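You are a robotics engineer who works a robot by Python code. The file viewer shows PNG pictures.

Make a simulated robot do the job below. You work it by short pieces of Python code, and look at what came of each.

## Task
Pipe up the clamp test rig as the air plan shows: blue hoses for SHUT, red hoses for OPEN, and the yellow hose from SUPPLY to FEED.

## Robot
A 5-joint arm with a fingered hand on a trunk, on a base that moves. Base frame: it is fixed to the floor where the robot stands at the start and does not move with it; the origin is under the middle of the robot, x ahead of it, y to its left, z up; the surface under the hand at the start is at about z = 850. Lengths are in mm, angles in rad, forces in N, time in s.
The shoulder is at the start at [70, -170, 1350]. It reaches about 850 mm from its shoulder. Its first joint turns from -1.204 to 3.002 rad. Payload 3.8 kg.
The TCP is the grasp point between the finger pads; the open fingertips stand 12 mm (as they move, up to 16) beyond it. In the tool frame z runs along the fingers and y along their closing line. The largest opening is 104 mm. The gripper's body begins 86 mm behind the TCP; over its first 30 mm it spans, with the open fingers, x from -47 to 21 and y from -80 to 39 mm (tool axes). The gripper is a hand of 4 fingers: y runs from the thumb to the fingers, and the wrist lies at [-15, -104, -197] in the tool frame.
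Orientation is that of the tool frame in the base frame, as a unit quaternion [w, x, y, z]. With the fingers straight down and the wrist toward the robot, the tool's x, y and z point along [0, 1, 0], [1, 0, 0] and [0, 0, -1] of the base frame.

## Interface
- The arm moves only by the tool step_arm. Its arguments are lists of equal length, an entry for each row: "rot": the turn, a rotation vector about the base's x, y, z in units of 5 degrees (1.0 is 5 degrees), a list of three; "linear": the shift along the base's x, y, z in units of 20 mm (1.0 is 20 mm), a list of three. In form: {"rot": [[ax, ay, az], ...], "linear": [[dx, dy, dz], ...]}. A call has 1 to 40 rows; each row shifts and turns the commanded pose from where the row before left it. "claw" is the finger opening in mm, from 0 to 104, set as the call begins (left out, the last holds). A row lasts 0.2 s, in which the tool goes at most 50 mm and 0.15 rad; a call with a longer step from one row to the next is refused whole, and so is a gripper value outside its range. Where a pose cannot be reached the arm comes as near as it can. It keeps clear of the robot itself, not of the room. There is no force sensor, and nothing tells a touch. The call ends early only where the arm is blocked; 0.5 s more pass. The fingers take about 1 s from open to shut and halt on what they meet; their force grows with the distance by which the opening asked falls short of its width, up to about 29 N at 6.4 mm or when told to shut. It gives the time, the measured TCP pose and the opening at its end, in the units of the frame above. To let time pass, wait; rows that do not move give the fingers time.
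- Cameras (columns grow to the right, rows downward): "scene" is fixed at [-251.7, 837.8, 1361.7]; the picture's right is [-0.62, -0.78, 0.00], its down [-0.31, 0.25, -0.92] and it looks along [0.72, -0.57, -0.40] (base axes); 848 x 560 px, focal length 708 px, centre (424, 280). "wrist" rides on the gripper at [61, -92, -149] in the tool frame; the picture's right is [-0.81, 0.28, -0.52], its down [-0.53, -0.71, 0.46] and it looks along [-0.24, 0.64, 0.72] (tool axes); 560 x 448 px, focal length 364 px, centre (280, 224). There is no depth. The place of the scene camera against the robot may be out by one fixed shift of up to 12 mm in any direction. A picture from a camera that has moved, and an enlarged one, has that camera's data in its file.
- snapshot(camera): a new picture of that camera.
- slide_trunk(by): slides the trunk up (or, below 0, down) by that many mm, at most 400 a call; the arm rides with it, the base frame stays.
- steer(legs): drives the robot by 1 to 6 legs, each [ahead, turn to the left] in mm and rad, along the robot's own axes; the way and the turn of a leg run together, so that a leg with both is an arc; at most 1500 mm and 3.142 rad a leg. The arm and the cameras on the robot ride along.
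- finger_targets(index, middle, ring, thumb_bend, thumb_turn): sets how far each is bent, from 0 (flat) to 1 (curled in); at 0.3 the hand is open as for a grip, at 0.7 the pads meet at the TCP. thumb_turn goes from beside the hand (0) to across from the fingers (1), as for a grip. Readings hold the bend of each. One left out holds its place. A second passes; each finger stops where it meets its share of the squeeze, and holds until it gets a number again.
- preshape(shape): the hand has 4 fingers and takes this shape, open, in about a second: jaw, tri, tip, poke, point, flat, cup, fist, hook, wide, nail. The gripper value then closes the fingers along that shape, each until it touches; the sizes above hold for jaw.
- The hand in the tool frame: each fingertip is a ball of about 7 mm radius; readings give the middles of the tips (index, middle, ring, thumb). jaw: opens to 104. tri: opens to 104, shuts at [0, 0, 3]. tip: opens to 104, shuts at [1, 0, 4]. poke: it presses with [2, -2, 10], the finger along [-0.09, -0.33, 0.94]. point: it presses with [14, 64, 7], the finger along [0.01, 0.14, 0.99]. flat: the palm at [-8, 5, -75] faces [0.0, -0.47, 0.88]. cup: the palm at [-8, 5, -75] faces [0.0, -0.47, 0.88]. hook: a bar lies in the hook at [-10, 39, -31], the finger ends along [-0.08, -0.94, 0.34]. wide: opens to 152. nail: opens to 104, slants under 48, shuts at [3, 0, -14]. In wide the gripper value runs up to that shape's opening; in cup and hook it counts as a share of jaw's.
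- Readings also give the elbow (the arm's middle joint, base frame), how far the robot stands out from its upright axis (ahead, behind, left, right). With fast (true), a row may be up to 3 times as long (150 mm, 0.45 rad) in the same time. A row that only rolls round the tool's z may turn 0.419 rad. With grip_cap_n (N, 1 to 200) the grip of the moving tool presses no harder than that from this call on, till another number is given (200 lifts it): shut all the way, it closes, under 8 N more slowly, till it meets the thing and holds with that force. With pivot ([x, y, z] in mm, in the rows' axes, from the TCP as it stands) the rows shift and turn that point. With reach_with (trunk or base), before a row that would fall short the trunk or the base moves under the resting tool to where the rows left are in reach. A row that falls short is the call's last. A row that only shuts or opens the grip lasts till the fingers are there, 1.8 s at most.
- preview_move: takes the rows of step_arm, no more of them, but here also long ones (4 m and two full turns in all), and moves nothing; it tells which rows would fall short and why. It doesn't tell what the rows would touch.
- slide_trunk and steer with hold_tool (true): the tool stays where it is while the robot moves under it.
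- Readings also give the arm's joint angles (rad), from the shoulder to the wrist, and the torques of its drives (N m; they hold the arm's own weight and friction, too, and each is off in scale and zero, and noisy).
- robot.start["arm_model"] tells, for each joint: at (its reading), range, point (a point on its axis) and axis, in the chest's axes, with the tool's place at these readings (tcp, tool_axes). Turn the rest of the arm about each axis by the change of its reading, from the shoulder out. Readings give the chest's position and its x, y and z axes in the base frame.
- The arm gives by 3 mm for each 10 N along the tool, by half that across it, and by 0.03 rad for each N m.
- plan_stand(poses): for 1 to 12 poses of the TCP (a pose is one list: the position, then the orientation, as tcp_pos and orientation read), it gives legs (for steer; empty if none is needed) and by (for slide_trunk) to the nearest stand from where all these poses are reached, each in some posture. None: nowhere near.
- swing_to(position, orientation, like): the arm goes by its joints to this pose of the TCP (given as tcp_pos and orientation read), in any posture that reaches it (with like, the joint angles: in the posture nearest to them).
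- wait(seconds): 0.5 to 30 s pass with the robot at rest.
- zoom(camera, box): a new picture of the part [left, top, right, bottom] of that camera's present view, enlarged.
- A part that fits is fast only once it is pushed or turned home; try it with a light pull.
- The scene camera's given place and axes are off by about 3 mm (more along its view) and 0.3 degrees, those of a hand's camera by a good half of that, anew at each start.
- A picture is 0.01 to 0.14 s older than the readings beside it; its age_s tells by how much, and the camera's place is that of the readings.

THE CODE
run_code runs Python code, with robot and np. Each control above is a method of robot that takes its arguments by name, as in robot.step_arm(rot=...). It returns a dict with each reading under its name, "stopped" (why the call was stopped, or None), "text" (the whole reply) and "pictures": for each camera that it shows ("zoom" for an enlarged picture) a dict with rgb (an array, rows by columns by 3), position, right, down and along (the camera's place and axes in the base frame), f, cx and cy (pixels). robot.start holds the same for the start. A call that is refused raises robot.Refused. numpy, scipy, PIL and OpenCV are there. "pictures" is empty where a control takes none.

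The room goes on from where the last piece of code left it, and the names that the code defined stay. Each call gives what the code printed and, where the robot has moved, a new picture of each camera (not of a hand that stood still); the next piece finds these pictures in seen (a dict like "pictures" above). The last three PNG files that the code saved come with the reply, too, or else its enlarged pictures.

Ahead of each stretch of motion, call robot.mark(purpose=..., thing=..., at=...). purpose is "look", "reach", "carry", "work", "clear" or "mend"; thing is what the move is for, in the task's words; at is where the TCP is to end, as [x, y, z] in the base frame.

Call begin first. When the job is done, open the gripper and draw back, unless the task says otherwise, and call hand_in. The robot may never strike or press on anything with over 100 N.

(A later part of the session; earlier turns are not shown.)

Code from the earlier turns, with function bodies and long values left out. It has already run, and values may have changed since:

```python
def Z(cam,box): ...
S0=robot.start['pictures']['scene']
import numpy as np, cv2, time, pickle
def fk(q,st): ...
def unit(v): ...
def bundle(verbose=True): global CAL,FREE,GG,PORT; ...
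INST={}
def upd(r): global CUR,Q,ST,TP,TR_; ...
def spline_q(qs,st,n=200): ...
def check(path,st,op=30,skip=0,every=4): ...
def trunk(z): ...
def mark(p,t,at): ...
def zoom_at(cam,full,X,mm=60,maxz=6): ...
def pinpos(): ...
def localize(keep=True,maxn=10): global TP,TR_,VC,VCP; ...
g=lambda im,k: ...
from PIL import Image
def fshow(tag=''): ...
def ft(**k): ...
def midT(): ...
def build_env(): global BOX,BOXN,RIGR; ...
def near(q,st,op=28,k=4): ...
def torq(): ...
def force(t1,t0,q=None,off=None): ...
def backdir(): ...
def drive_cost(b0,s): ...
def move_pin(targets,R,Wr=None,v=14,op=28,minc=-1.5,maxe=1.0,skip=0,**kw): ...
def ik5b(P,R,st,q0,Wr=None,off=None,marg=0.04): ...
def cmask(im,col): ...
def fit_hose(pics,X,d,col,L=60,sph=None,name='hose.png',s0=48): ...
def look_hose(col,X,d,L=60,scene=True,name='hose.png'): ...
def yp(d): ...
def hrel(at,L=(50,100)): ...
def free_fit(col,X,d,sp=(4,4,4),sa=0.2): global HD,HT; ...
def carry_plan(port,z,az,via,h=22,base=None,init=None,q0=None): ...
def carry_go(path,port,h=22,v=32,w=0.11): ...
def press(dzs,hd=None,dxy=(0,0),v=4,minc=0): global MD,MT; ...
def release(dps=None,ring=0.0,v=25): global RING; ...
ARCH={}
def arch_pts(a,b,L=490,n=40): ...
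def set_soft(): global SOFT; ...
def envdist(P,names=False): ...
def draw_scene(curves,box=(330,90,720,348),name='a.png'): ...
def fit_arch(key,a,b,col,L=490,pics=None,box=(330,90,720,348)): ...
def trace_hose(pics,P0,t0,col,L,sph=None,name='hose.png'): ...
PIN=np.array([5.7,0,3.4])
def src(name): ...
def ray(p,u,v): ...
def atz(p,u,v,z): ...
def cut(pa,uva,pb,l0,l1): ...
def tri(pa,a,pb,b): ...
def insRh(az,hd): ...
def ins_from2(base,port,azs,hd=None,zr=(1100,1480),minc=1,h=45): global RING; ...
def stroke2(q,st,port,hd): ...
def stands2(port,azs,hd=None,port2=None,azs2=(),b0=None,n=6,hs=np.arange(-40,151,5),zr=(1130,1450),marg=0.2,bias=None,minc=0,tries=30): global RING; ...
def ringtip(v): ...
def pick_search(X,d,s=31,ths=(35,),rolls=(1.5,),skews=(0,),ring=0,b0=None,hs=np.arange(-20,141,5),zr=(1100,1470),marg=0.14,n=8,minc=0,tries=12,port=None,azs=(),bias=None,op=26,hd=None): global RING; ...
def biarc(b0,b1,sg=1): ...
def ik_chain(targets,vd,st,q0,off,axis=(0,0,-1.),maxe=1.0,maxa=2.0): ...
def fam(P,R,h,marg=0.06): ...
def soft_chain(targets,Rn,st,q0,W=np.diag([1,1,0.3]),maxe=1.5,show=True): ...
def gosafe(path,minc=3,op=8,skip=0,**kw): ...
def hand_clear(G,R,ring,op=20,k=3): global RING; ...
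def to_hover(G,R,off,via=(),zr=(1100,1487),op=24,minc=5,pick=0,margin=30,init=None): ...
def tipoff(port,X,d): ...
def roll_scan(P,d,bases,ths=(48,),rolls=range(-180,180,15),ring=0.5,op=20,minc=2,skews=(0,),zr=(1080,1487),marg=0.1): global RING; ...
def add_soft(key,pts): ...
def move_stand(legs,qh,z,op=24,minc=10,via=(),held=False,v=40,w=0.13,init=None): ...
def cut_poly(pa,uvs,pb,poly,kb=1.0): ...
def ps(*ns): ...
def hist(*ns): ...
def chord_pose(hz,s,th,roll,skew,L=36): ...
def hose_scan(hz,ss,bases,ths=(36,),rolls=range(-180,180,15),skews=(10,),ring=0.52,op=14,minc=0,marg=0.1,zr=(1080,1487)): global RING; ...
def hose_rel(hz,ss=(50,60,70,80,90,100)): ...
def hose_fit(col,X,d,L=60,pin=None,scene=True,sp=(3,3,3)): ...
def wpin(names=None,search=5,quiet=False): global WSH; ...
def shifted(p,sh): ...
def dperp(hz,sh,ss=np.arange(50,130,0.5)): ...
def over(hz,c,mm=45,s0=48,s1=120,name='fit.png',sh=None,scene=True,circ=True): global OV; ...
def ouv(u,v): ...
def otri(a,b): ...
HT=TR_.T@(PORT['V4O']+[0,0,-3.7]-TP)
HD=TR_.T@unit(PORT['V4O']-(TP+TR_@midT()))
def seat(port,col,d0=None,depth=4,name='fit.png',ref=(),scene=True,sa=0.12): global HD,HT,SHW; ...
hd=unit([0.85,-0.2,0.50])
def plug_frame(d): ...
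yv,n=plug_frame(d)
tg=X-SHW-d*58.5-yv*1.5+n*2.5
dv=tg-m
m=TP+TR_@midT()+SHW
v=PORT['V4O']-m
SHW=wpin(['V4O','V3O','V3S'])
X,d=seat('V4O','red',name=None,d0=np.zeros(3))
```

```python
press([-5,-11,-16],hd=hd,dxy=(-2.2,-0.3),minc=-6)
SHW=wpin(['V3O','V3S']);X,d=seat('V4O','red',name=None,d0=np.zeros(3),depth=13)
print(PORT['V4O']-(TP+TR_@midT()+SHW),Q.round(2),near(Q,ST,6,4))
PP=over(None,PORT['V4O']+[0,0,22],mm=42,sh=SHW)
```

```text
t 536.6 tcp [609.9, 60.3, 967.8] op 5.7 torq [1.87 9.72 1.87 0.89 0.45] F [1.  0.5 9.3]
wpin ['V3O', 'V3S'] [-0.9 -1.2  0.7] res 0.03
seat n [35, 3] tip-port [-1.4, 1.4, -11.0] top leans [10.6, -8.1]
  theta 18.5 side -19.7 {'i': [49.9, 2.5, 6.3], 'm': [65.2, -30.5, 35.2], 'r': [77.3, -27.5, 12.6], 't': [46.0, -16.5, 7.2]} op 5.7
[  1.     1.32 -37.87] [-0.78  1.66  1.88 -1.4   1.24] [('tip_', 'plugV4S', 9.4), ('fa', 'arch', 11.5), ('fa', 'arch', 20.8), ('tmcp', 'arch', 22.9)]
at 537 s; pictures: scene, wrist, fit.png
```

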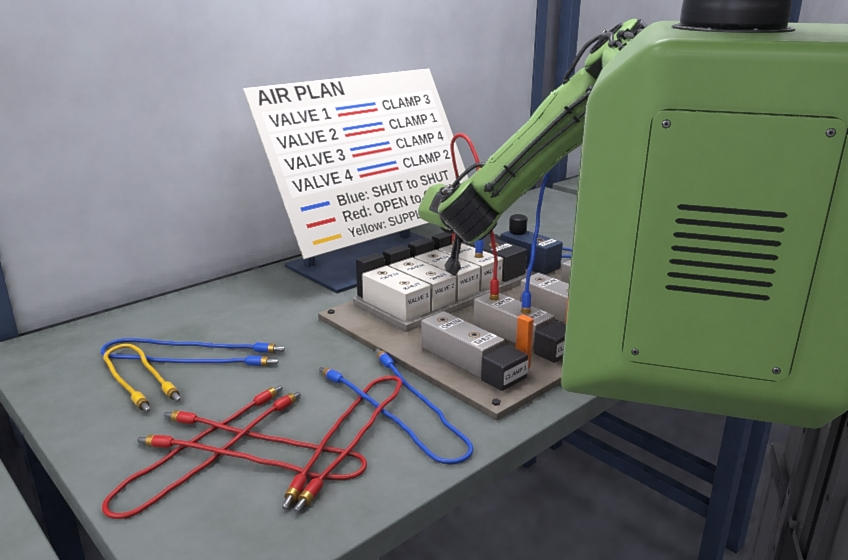

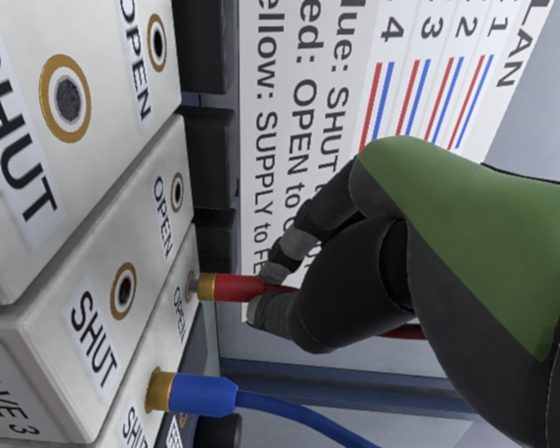

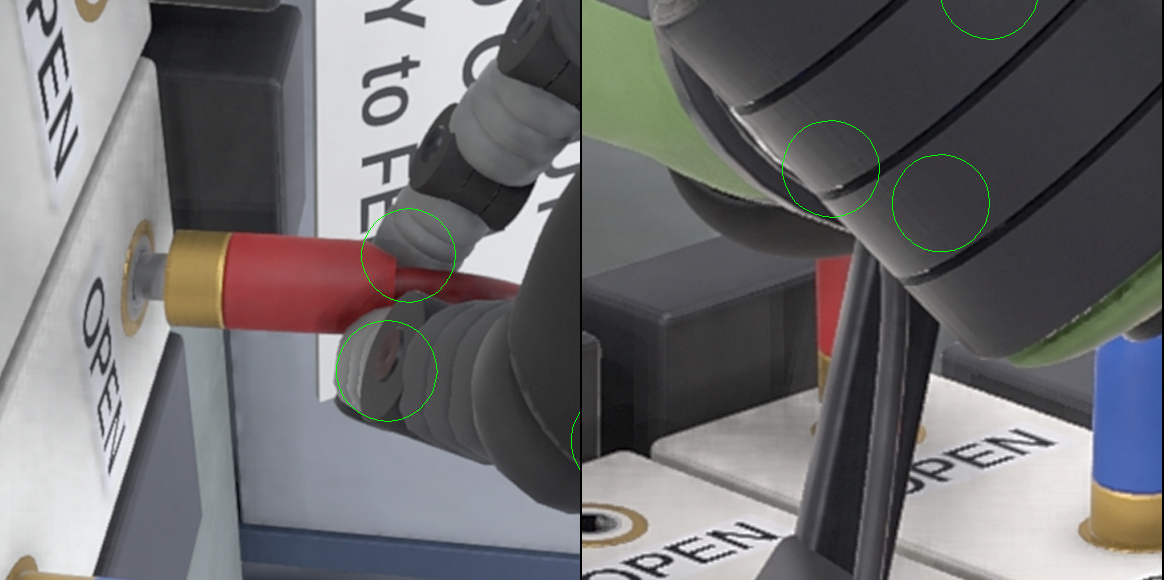

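```python
hd=unit([0.85,-0.09,0.50])
press([-2,-6,-10],hd=hd,dxy=(1.3,2.0),minc=-6)
SHW=wpin(['V3O','V3S'])
print(PORT['V4O']-(TP+TR_@midT()+SHW),Q.round(2),near(Q,ST,6,4),CUR['fingertips'])
PP=over(None,PORT['V4O']+[0,0,22],mm=42,sh=SHW)
```

```text
t 538.4 tcp [612.0, 63.5, 961.8] op 8.4 torq [1.79 9.91 0.98 0.84 0.38] F [-1.3  0.5 10.4]
wpin ['V3O', 'V3S'] [ 0.4 -1.5  1.2] res 0.04
[ -1.86  -2.74 -31.85] [-0.61  1.5   1.87 -1.32  0.93] [('fa', 'arch', 4.4), ('tip_', 'plugV4S', 9.7), ('fa', 'arch', 15.6), ('itip', 'sol4', 15.9)] [[5.8, 14.1, 4.4], [-8.5, -16.0, -30.0], [-25.3, -8.0, -12.5], [6.9, -9.6, 1.8]]
at 538 s; pictures: scene, wrist, fit.png
```

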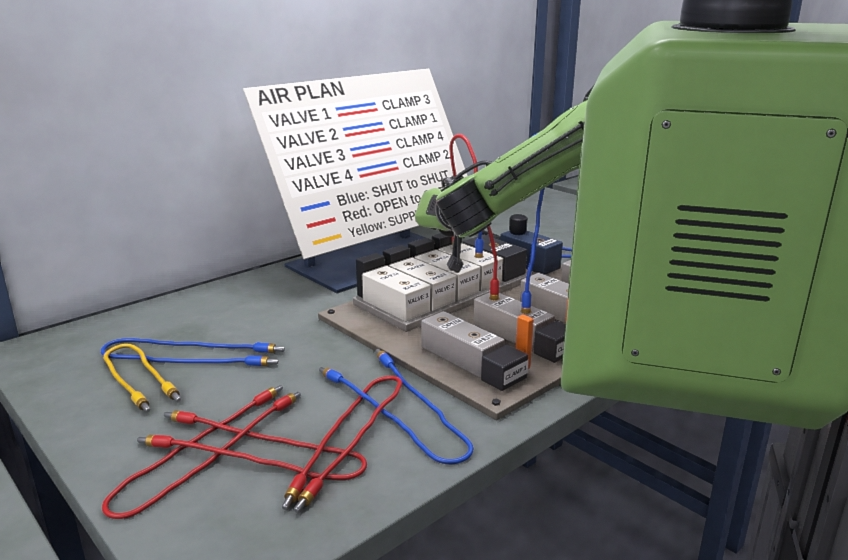

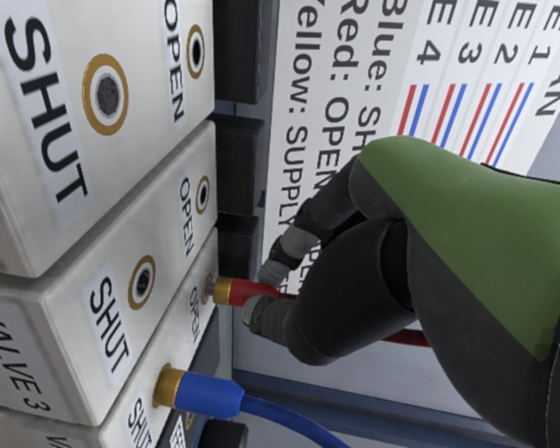

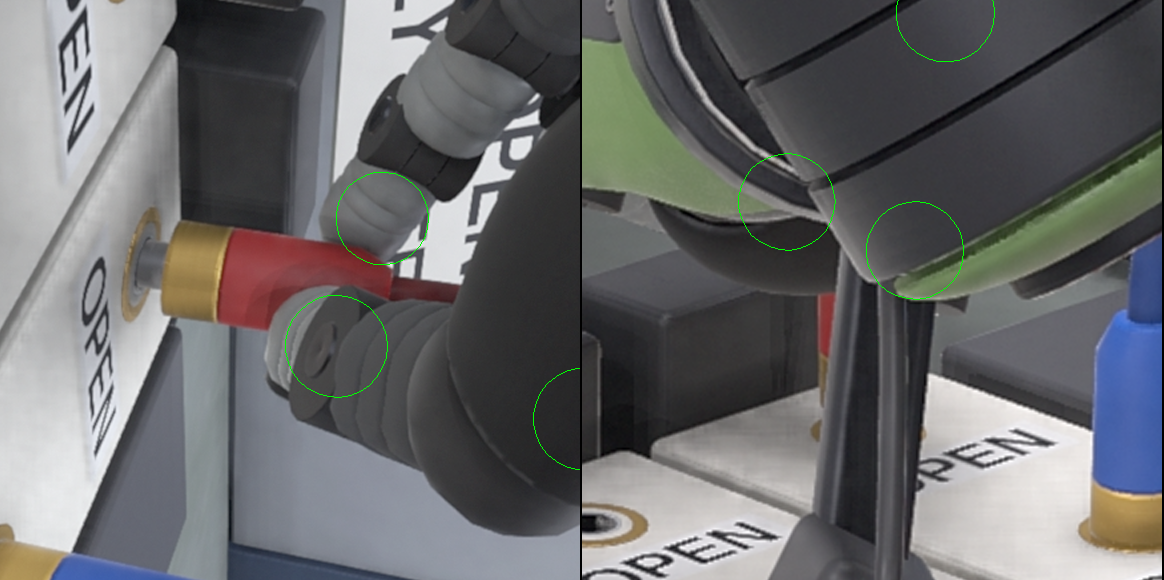

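```python
mark('mend','red hose plug in VALVE 4 OPEN',PORT['V4O']+[0,0,46])
press([3.5],dxy=(0,0),minc=-6)
ft(index=0.635,thumb_bend=0.65)
press([6,15],hd=hd,dxy=(-1.6,-2.4),minc=-6,v=8)
SHW=wpin(['V3O','V3S','V4O'])
print(PORT['V4O']-(TP+TR_@midT()+SHW),Q.round(2),near(Q,ST,6,4),CUR['fingertips'])
PP=over(None,PORT['V4O']+[0,0,28],mm=42,sh=SHW)
```

```text
t 539.4 tcp [610.2, 63.9, 961.4] op 8.0 torq [ 2.39 11.87 -0.37  0.16  0.22] F [-2.9  2.6  7. ]
{'index': 0.635, 'thumb_bend': 0.65} t 541.0 fingers op 16.8 bend [0.63, 0.86, 0.77, 0.65, 0.99] [[5.8, 16.6, 4.3], [-8.2, -14.1, -31.2], [-25.3, -8.0, -12.5], [5.7, -14.9, 3.2]] 
t 542.6 tcp [611.2, 58.7, 973.8] op 16.3 torq [ 3.52 16.21  1.91 -0.07  0.18] F [ 0.9 -2.5 -2.4]
wpin ['V3O', 'V3S', 'V4O'] [-0.1 -0.9 -0.1] res 0.09
[  0.96   2.87 -42.32] [-0.35  1.31  1.85 -1.47  0.65] [('fa', 'arch', -0.9), ('tip_', 'plugV4S', 15.7), ('ttip', 'plugV4S', 26.6), ('itip', 'sol4', 28.2)] [[6.3, 15.8, 4.3], [-9.4, -14.2, -30.1], [-24.7, -4.9, -11.3], [5.7, -14.9, 3.2]]
at 543 s; pictures: scene, wrist, fit.png
```

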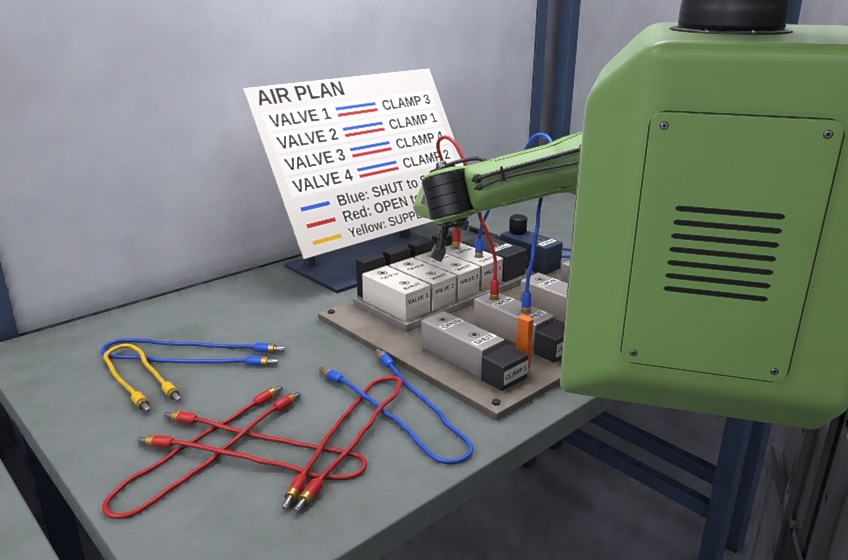

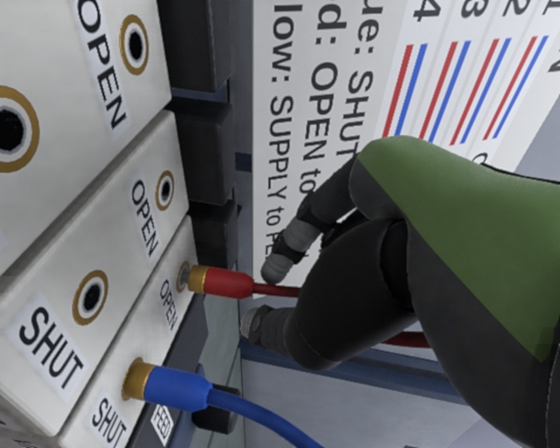

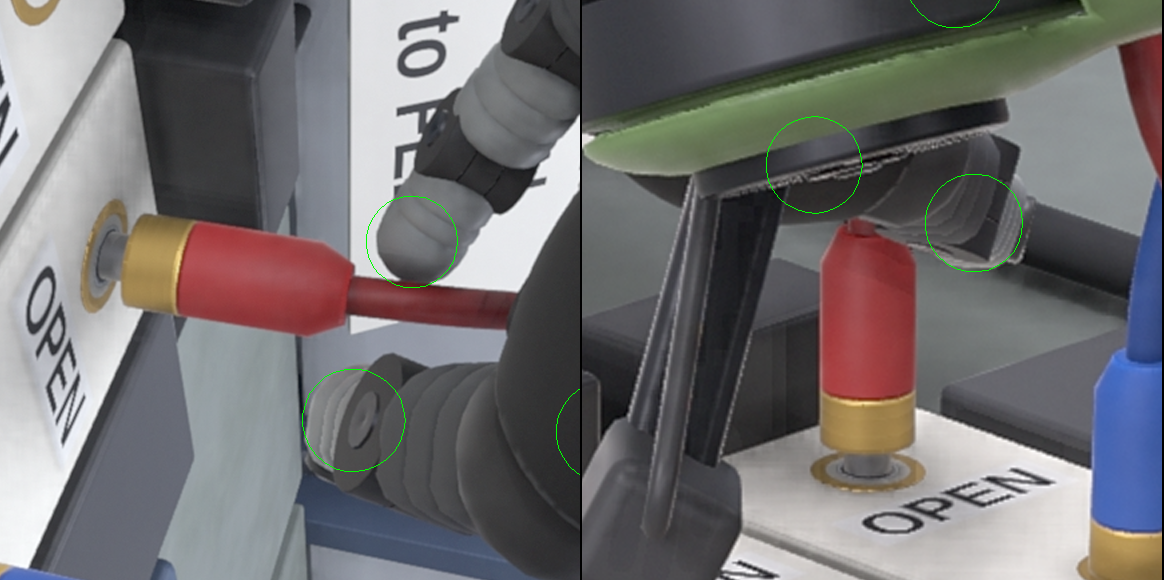

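```python
hd=unit([0.85,-0.02,0.52]);m=TP+TR_@midT()+SHW;v=PORT['V4O']+[0.6,-0.3,46]-m
press([v[2]*0.6,v[2]],hd=hd,dxy=v[:2],minc=-12,v=5)
SHW=wpin(['V3O','V3S','V4O']);print(PORT['V4O']-(TP+TR_@midT()+SHW),Q.round(2),near(Q,ST,6,4),yp(TR_[:,1]),yp(TR_[:,2]))
PP=over(None,PORT['V4O']+[0,0,28],mm=42,sh=SHW)
```

```text
t 543.8 tcp [613.3, 62.7, 977.4] op 16.3 torq [ 4.15 16.56  2.5   0.04  0.11] F [ 0.8 -3.2 -4.2]
wpin ['V3O', 'V3S', 'V4O'] [-0.5 -0.9  0.8] res 0.12
[ -0.23  -1.17 -46.73] [-0.14  1.17  1.79 -1.57  0.43] [('fa', 'arch', -0.8), ('fa', 'arch', 17.6), ('tip_', 'plugV4S', 23.9), ('itip', 'sol4', 29.1)] (4, 1) (-85, -32)
at 548 s; pictures: scene, wrist, fit.png
```

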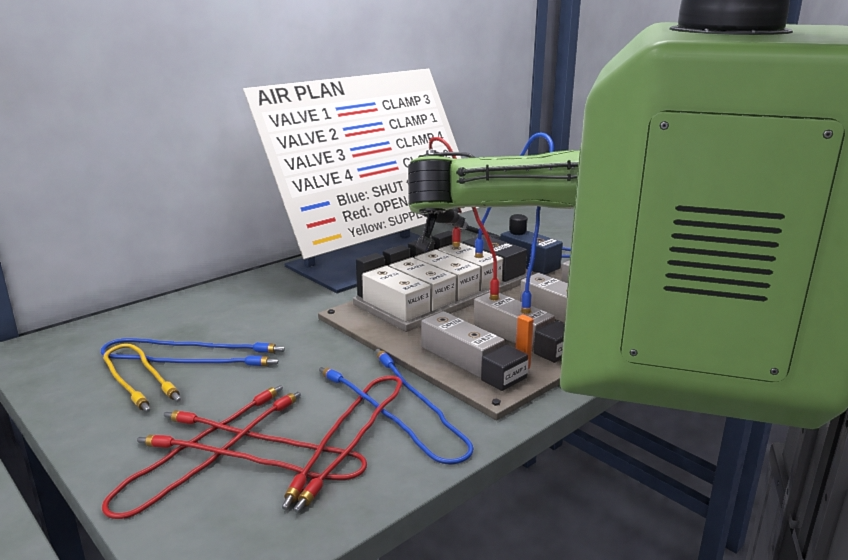

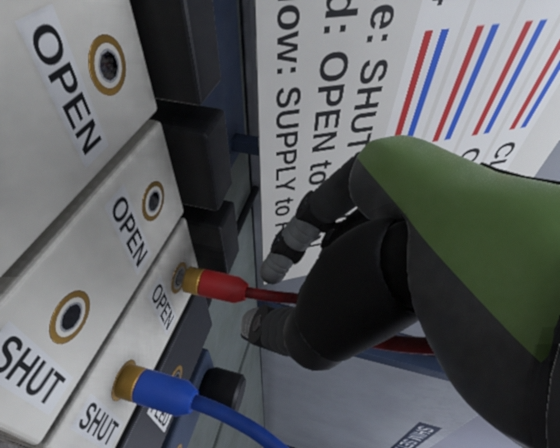

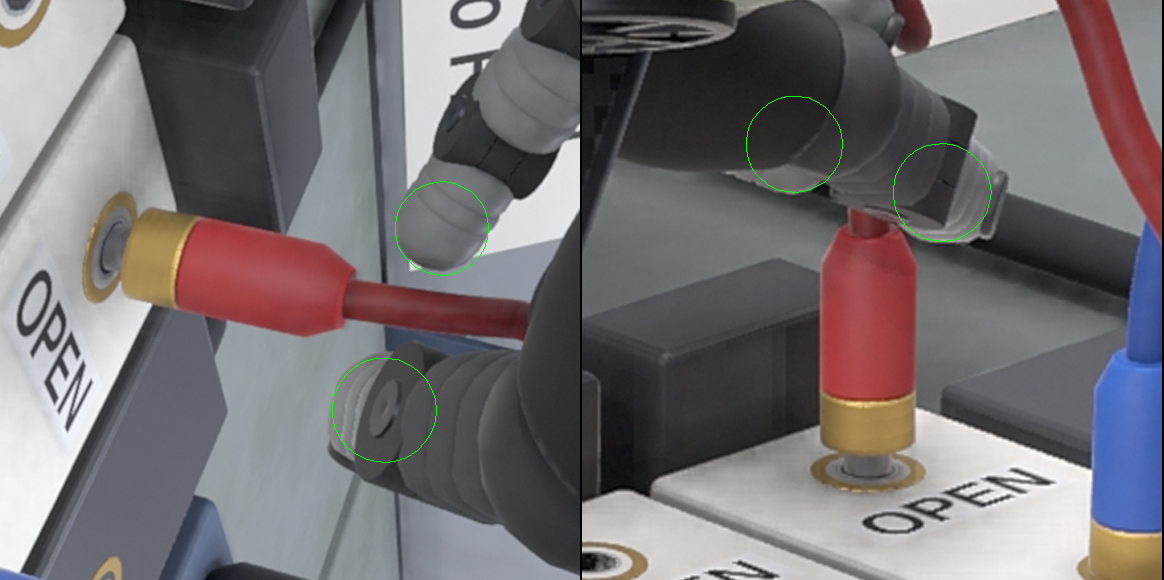

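```python
mark('work','red hose plug into VALVE 4 OPEN',PORT['V4O']+[0,0,30])
ft(index=0.71,thumb_bend=0.72,thumb_turn=0.965);upd(robot.wait(seconds=0.5));fshow()
if CUR['opening']>2.5:
    TREF=torq()
    press([-3,-6],hd=hd,dxy=(0,-1.5),minc=-12)
    trunk(ST[3]-11);print(force(torq(),TREF),CUR['opening'])
SHW=wpin(['V3O','V3S']);print(PORT['V4O']-(TP+TR_@midT()+SHW),Q.round(2),near(Q,ST,6,4),yp(TR_[:,1]),yp(TR_[:,2]))
PP=over(None,PORT['V4O']+[0,0,22],mm=42,sh=SHW)
```

```text
{'index': 0.71, 'thumb_bend': 0.72, 'thumb_turn': 0.965} t 550.0 fingers op 2.4 bend [0.68, 0.86, 0.76, 0.7, 0.99] [[6.3, 9.4, 3.5], [-9.4, -14.2, -30.1], [-24.7, -4.9, -11.3], [4.7, -8.0, 3.0]] 
 t 550.5 fingers op 2.4 bend [0.68, 0.86, 0.76, 0.7, 0.99] [[6.3, 9.4, 3.5], [-9.4, -14.2, -30.1], [-24.7, -4.9, -11.3], [4.7, -8.0, 3.0]] 
wpin ['V3O', 'V3S'] [-1.1 -2.  -0.3] res 0.04
[  0.31  -1.08 -45.93] [-0.15  1.18  1.79 -1.57  0.43] [('fa', 'arch', -1.1), ('fa', 'arch', 18.0), ('tip_', 'plugV4S', 23.1), ('ttip', 'plugV4S', 29.3)] (4, 1) (-85, -32)
at 551 s; pictures: scene, wrist, fit.png
```

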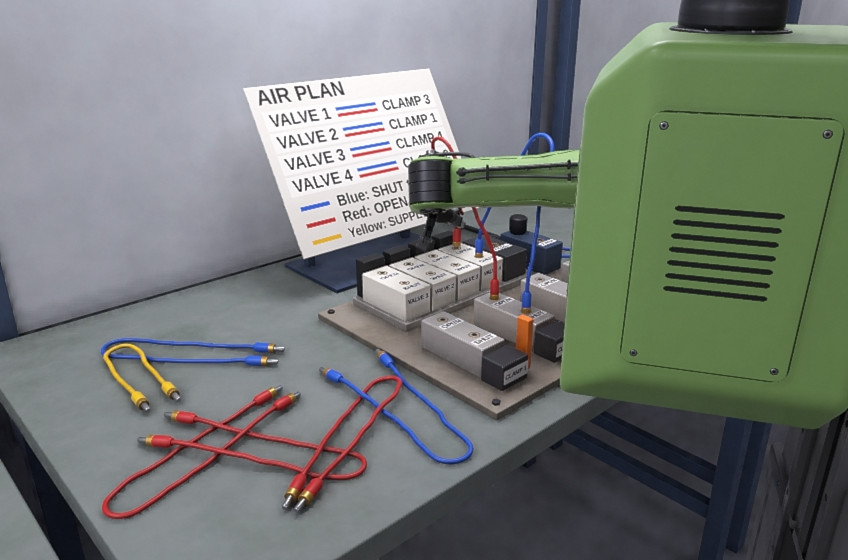

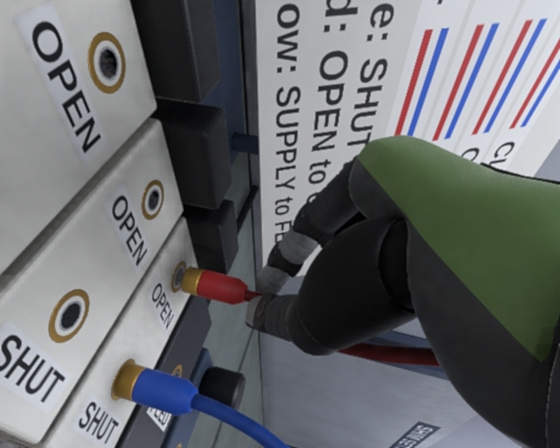

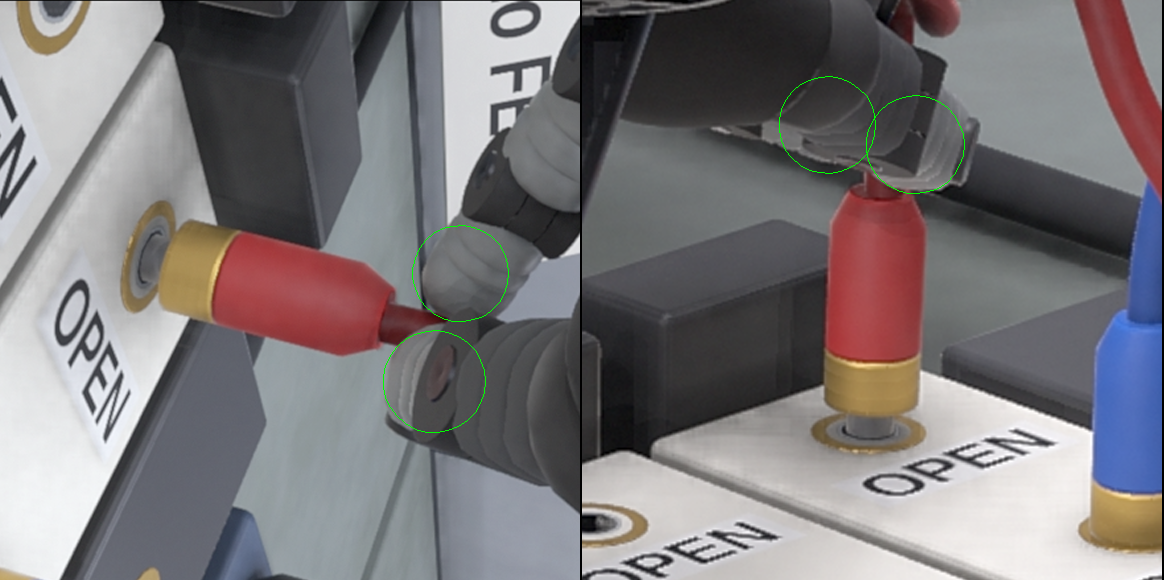

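```python
TREF=torq()
press([-3,-6],hd=hd,dxy=(0,-1.5),minc=-12);print(CUR['opening'])
trunk(ST[3]-11);print(force(torq(),TREF),CUR['opening'])
SHW=wpin(['V3O','V3S']);print(PORT['V4O']-(TP+TR_@midT()+SHW),Q.round(2),near(Q,ST,6,4),yp(TR_[:,1]),yp(TR_[:,2]))
PP=over(None,PORT['V4O']+[0,0,22],mm=42,sh=SHW)
```

```text
t 551.4 tcp [611.7, 61.8, 975.0] op 2.4 torq [ 1.81 13.34  1.39 -0.09  0.25] F [-0.1  1.2  6.9]
2.4
t 552.2 stopped None tcp [612.8, 62.3, 968.2] op 1.5 st [-62.7, 376.3, 0.615, 1242.9] q [-0.16, 1.18, 1.8, -1.55, 0.44] model-meas [-0.2, 1.1, -0.6] 0.12
(array([ 1. ,  1.3, 16.8]), array([ 0.26, -0.19, -0.05, -0.  , -0.01])) 1.5
wpin ['V3O', 'V3S'] [-1.1 -1.3  1.9] res 0.02
[  1.38   0.48 -39.23] [-0.16  1.18  1.8  -1.55  0.44] [('fa', 'arch', -5.3), ('fa', 'arch', 17.7), ('tip_', 'plugV4S', 18.1), ('itip', 'sol4', 20.7)] (5, 2) (-84, -31)
at 553 s; pictures: scene, wrist, fit.png
```

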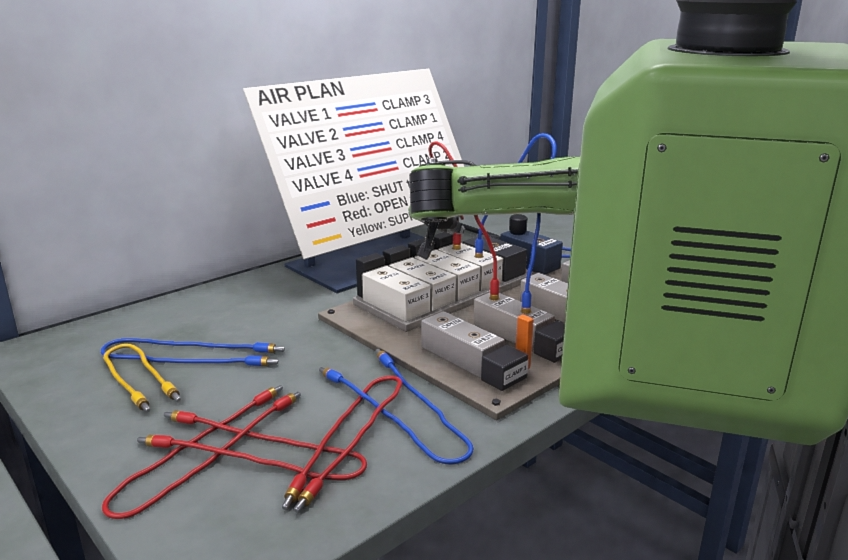

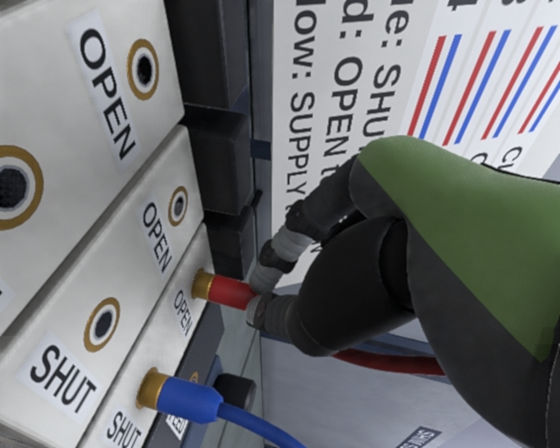

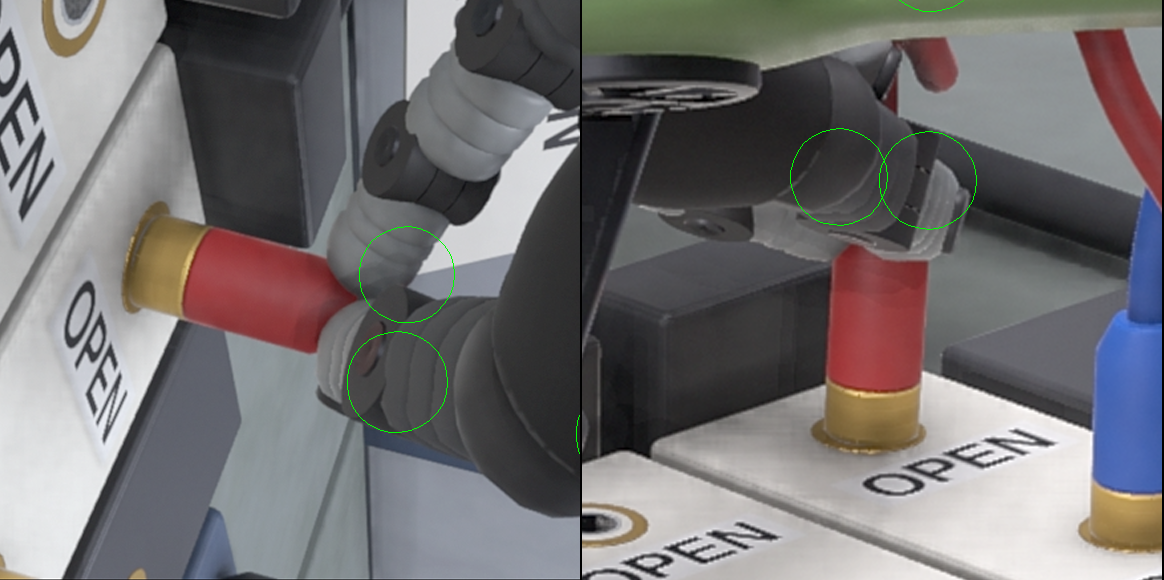

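```python
trunk(ST[3]-4);print(force(torq(),TREF)[0],CUR['opening'])
p1=zoom_at('scene',S0,PORT['V4O']+[0,0,18],60)
trunk(ST[3]+15);print(force(torq(),TREF)[0],CUR['opening'])
PP=over(None,PORT['V4O']+[0,0,22],mm=42,sh=SHW)
Image.fromarray(g(p1['rgb'],0.8)).save('a.png')
```

```text
t 553.4 stopped None tcp [612.5, 64.2, 966.1] op 0.1 st [-62.9, 376.6, 0.615, 1242.9] q [-0.16, 1.18, 1.79, -1.54, 0.44] model-meas [-0.3, -0.3, -1.1] 0.12
[ 3.1  0.7 19.7] 0.1
t 554.3 stopped None tcp [611.5, 64.4, 970.3] op 0.0 st [-59.0, 376.9, 0.615, 1253.1] q [-0.16, 1.18, 1.79, -1.55, 0.44] model-meas [2.9, 0.3, 1.5] 0.21
[ 1.1  5.4 -4.2] 0.0
at 554 s; pictures: scene, wrist, fit.png, a.png
```

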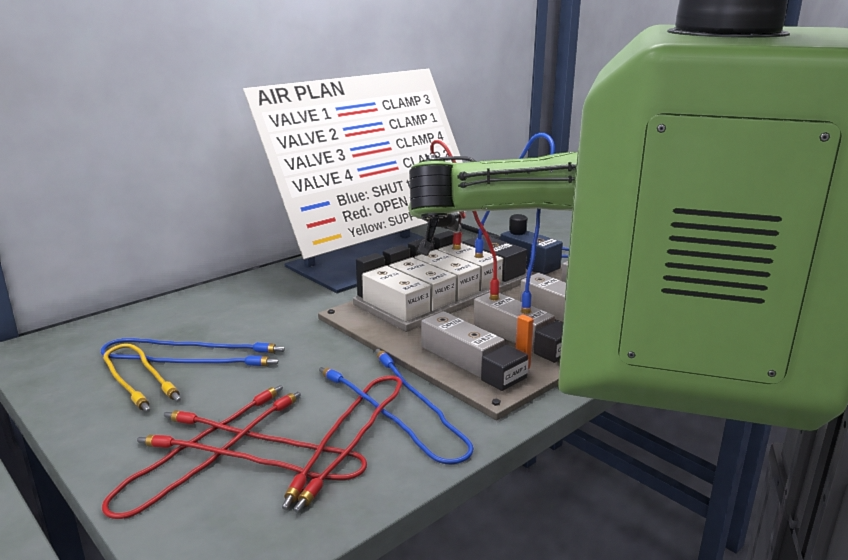

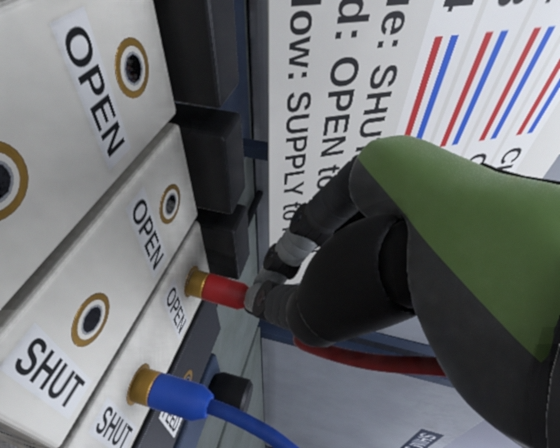

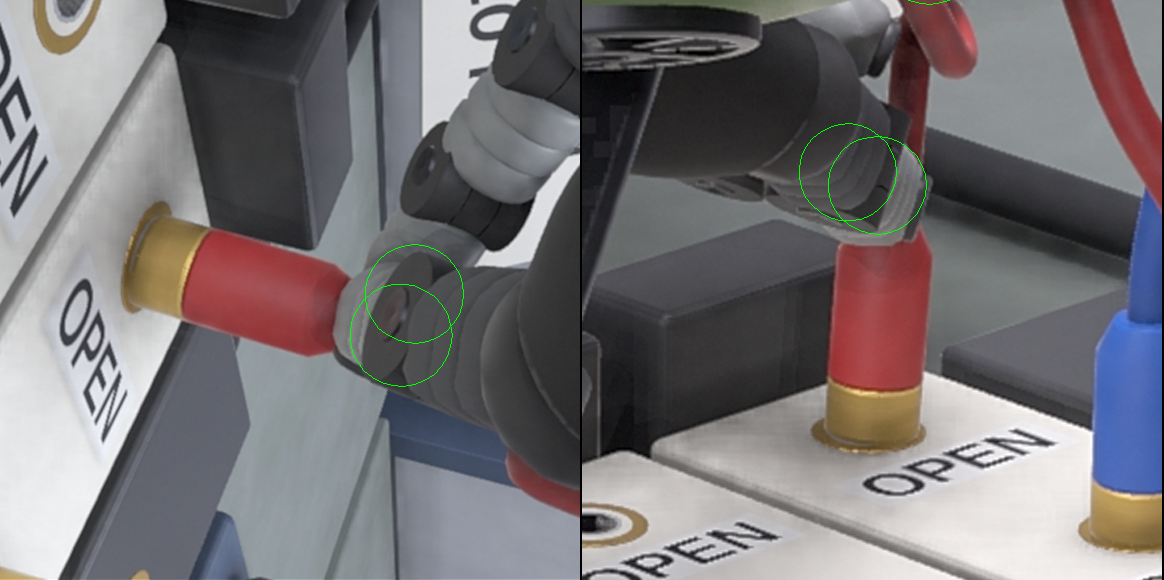

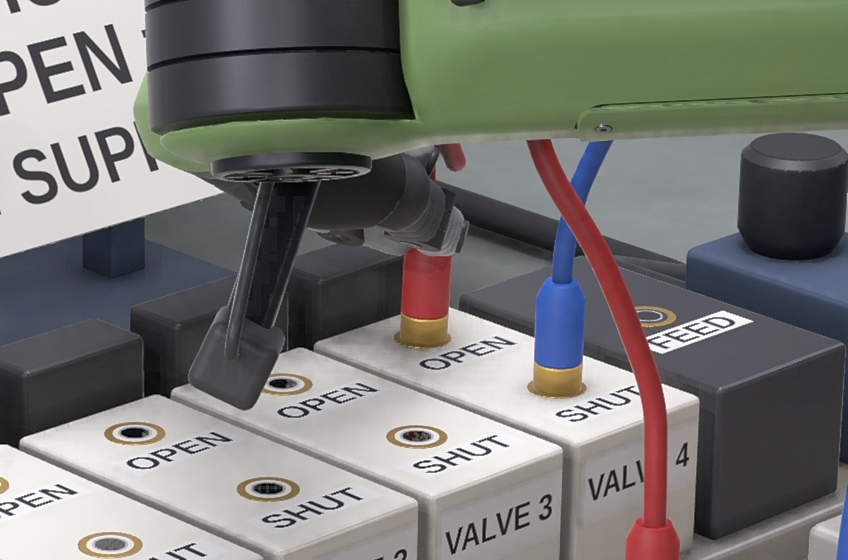

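```python
ft(index=0.63,thumb_bend=0.645,ring=0.5);upd(robot.wait(seconds=0.5));RING=ringtip(0.5)
SHW=wpin(['V3O','V3S']);m=TP+TR_@midT()+SHW;print(PORT['V4O']-m)
X,d=seat('V4O','red',name=None,d0=np.zeros(3),depth=15,sa=0.05)
PP=over(None,PORT['V4O']+[0,0,40],mm=60,sh=SHW)
```

```text
{'index': 0.63, 'thumb_bend': 0.645, 'ring': 0.5} t 555.7 fingers op 17.9 bend [0.63, 0.86, 0.5, 0.64, 0.99] [[5.9, 15.8, 3.8], [-9.4, -14.2, -30.1], [-27.7, 32.7, 0.0], [5.1, -15.7, 3.0]] 
wpin ['V3O', 'V3S'] [ 0.1 -0.5  1.2] res 0.01
[  0.78  -0.2  -42.04]
seat n [38, 43] tip-port [0.0, 0.5, -14.3] top leans [-0.0, -1.0]
  theta 30.2 side -1.0 {'i': [56.0, 15.0, 0.7], 'm': [85.8, -15.5, 22.3], 'r': [87.3, 31.4, -12.9], 't': [56.6, -16.5, 1.0]} op 17.9
at 556 s; pictures: scene, wrist, fit.png
```

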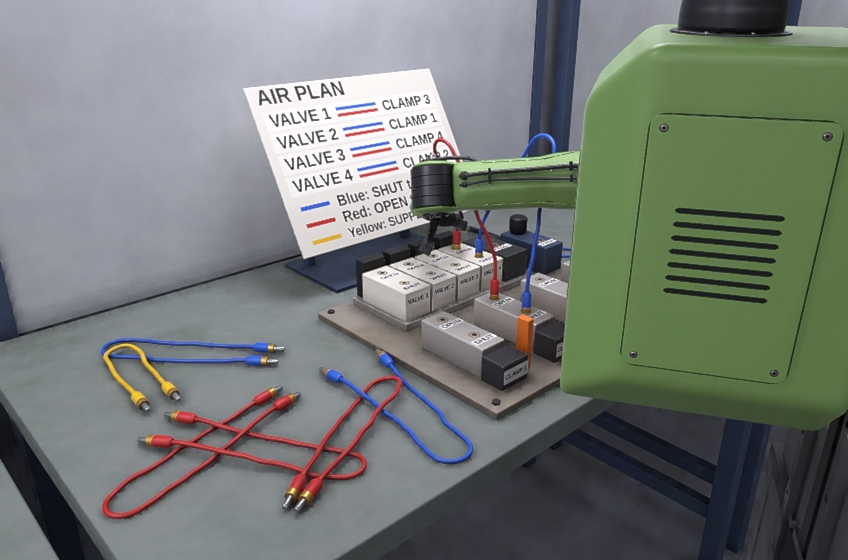

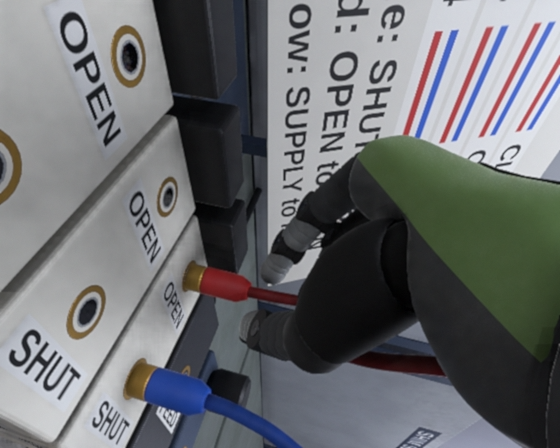

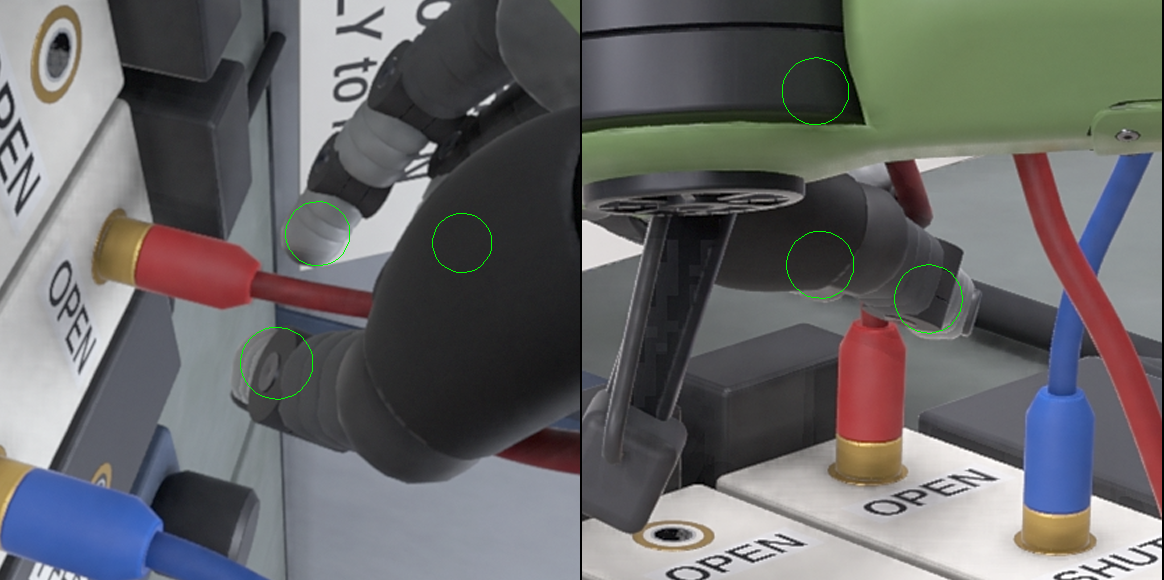

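```python
mark('work','red hose plug in VALVE 4 OPEN, pull check',PORT['V4O']+[0,0,48])
press([-0.5],hd=hd,dxy=(0.8,-2.0),minc=-12)
ft(index=0.70,thumb_bend=0.71);upd(robot.wait(seconds=0.5));fshow()
if CUR['opening']>2.5:
    TREF=torq();trunk(ST[3]+10);print(force(torq(),TREF)[0],CUR['opening'])
SHW=wpin(['V3O','V3S']);print(PORT['V4O']-(TP+TR_@midT()+SHW))
X,d=seat('V4O','red',name=None,d0=np.zeros(3),depth=15,sa=0.05);kp=HT,HD
seat('V4S','blue',name=None,d0=np.zeros(3),depth=15,sa=0.05);HT,HD=kp
PP=over(None,PORT['V4O']+[0,0,25],mm=45,sh=SHW)
```

```text
t 556.6 tcp [613.1, 58.7, 971.8] op 17.9 torq [ 4.06 16.78  2.08  0.02  0.16] F [-1.5  0.8  0.4]
{'index': 0.7, 'thumb_bend': 0.71} t 557.5 fingers op 4.1 bend [0.67, 0.86, 0.5, 0.69, 0.99] [[5.5, 8.7, 4.5], [-9.4, -14.2, -30.1], [-27.7, 32.7, 0.0], [5.1, -10.5, 3.5]] 
 t 558.0 fingers op 4.1 bend [0.67, 0.86, 0.5, 0.69, 0.99] [[5.5, 8.7, 4.5], [-9.4, -14.2, -30.1], [-27.7, 32.7, 0.0], [5.1, -10.5, 3.5]] 
t 558.8 stopped None tcp [613.3, 58.7, 979.5] op 4.6 st [-60.0, 375.2, 0.614, 1261.3] q [-0.17, 1.18, 1.78, -1.54, 0.45] model-meas [0.9, 0.4, 0.6] 0.06
[-0.7 -0.  -7.2] 4.6
wpin ['V3O', 'V3S'] [-1.5 -0.7  0.7] res 0.03
[  0.42   2.23 -48.14]
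seat n [44, 46] tip-port [0.2, 0.3, -14.1] top leans [-0.9, -0.8]
  theta 30.9 side -0.4 {'i': [61.6, 9.5, -2.5], 'm': [93.4, -15.0, 19.0], 'r': [94.0, 31.9, -16.2], 't': [63.1, -9.1, -0.9]} op 4.6
seat n [36, 40] tip-port [0.1, -0.8, -14.4] top leans [-0.6, 1.3]
  theta 33.0 side -0.9 {'i': [61.3, 63.2, -3.7], 'm': [93.7, 38.4, 16.6], 'r': [93.4, 85.3, -18.6], 't': [62.7, 44.5, -2.2]} op 4.6
at 559 s; pictures: scene, wrist, fit.png
```

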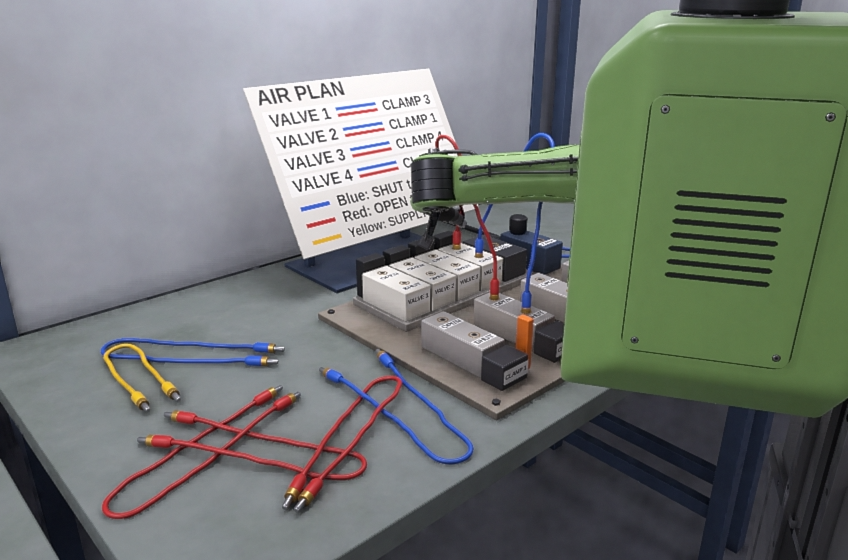

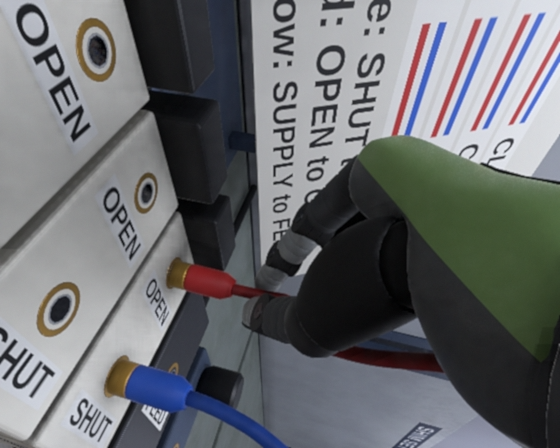

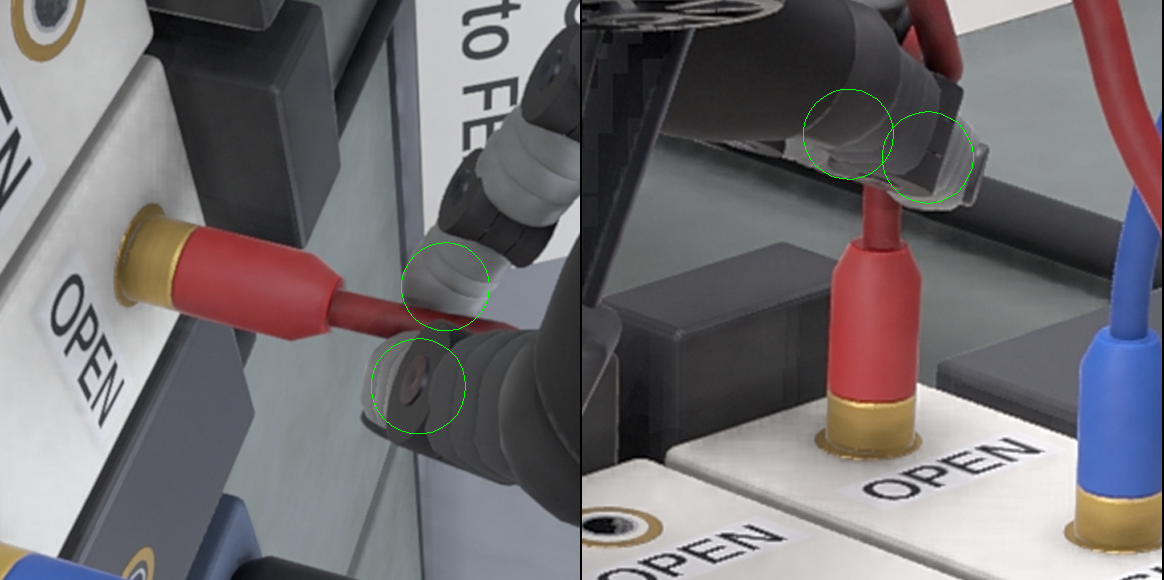

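```python
INST['V4O']='red';build_env();ARCH.pop('r',None);set_soft()
b_=backdir();t,R,_,_=fk(Q,ST);X0=t+R@PIN;qs=[Q]
for dp in ([0,18,6],[-6,60,30],[-18,130,70]): qs.append(ik5b(X0+dp,R,ST,qs[-1],None,PIN,0.08)[0])
path=spline_q(qs,ST);print(check(path[20:],ST,24),qs[-1].round(2))
mark('clear','plugged red hose',fk(path[-1],ST)[0])
ft(index=0.61,thumb_bend=0.61,thumb_turn=0.965);gosafe(path,minc=-3,op=24,v=25)
trunk(ST[3]+170)
Image.fromarray(g(Z('scene',[330,90,720,348])['rgb'],0.85)).save('a.png')
```

```text
path: min clear (5.1, 'fa', 'arch') at 0.0 self 205 z 984.0 1050.0 len 134.0
(np.float64(5.136917472524864), np.float64(204.95686399032815)) [ 0.24  0.93  2.03 -1.87  0.08]
{'index': 0.61, 'thumb_bend': 0.61, 'thumb_turn': 0.965} t 559.6 fingers op 23.2 bend [0.61, 0.86, 0.5, 0.62, 0.98] [[6.6, 19.4, 3.3], [-9.4, -14.2, -30.1], [-27.7, 32.7, 0.0], [4.9, -19.3, 3.2]] 
path: min clear (-1.2, 'fa', 'arch') at 0.0 self 205 z 980.0 1050.0 len 148.0
t 562.0 stopped None tcp [594.8, 189.1, 1051.5] op 24.1 st [-59.8, 375.5, 0.615, 1263.1] q [0.24, 0.93, 2.03, -1.87, 0.08] model-meas [1.6, -0.6, -0.4] 0.12
   joints allow a turn about the tool's z of : [0.0, 0.0]
   rows 9 end err [-0.5, 0.9, 0.7] [0.05, 0.32, -0.09]
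t 564.6 stopped None tcp [594.9, 189.0, 1219.8] op 24.1 st [-61.3, 376.2, 0.615, 1432.4] q [0.24, 0.93, 2.03, -1.87, 0.08] model-meas [0.8, 0.1, 1.7] 0.14
at 565 s; pictures: scene, wrist, a.png
```

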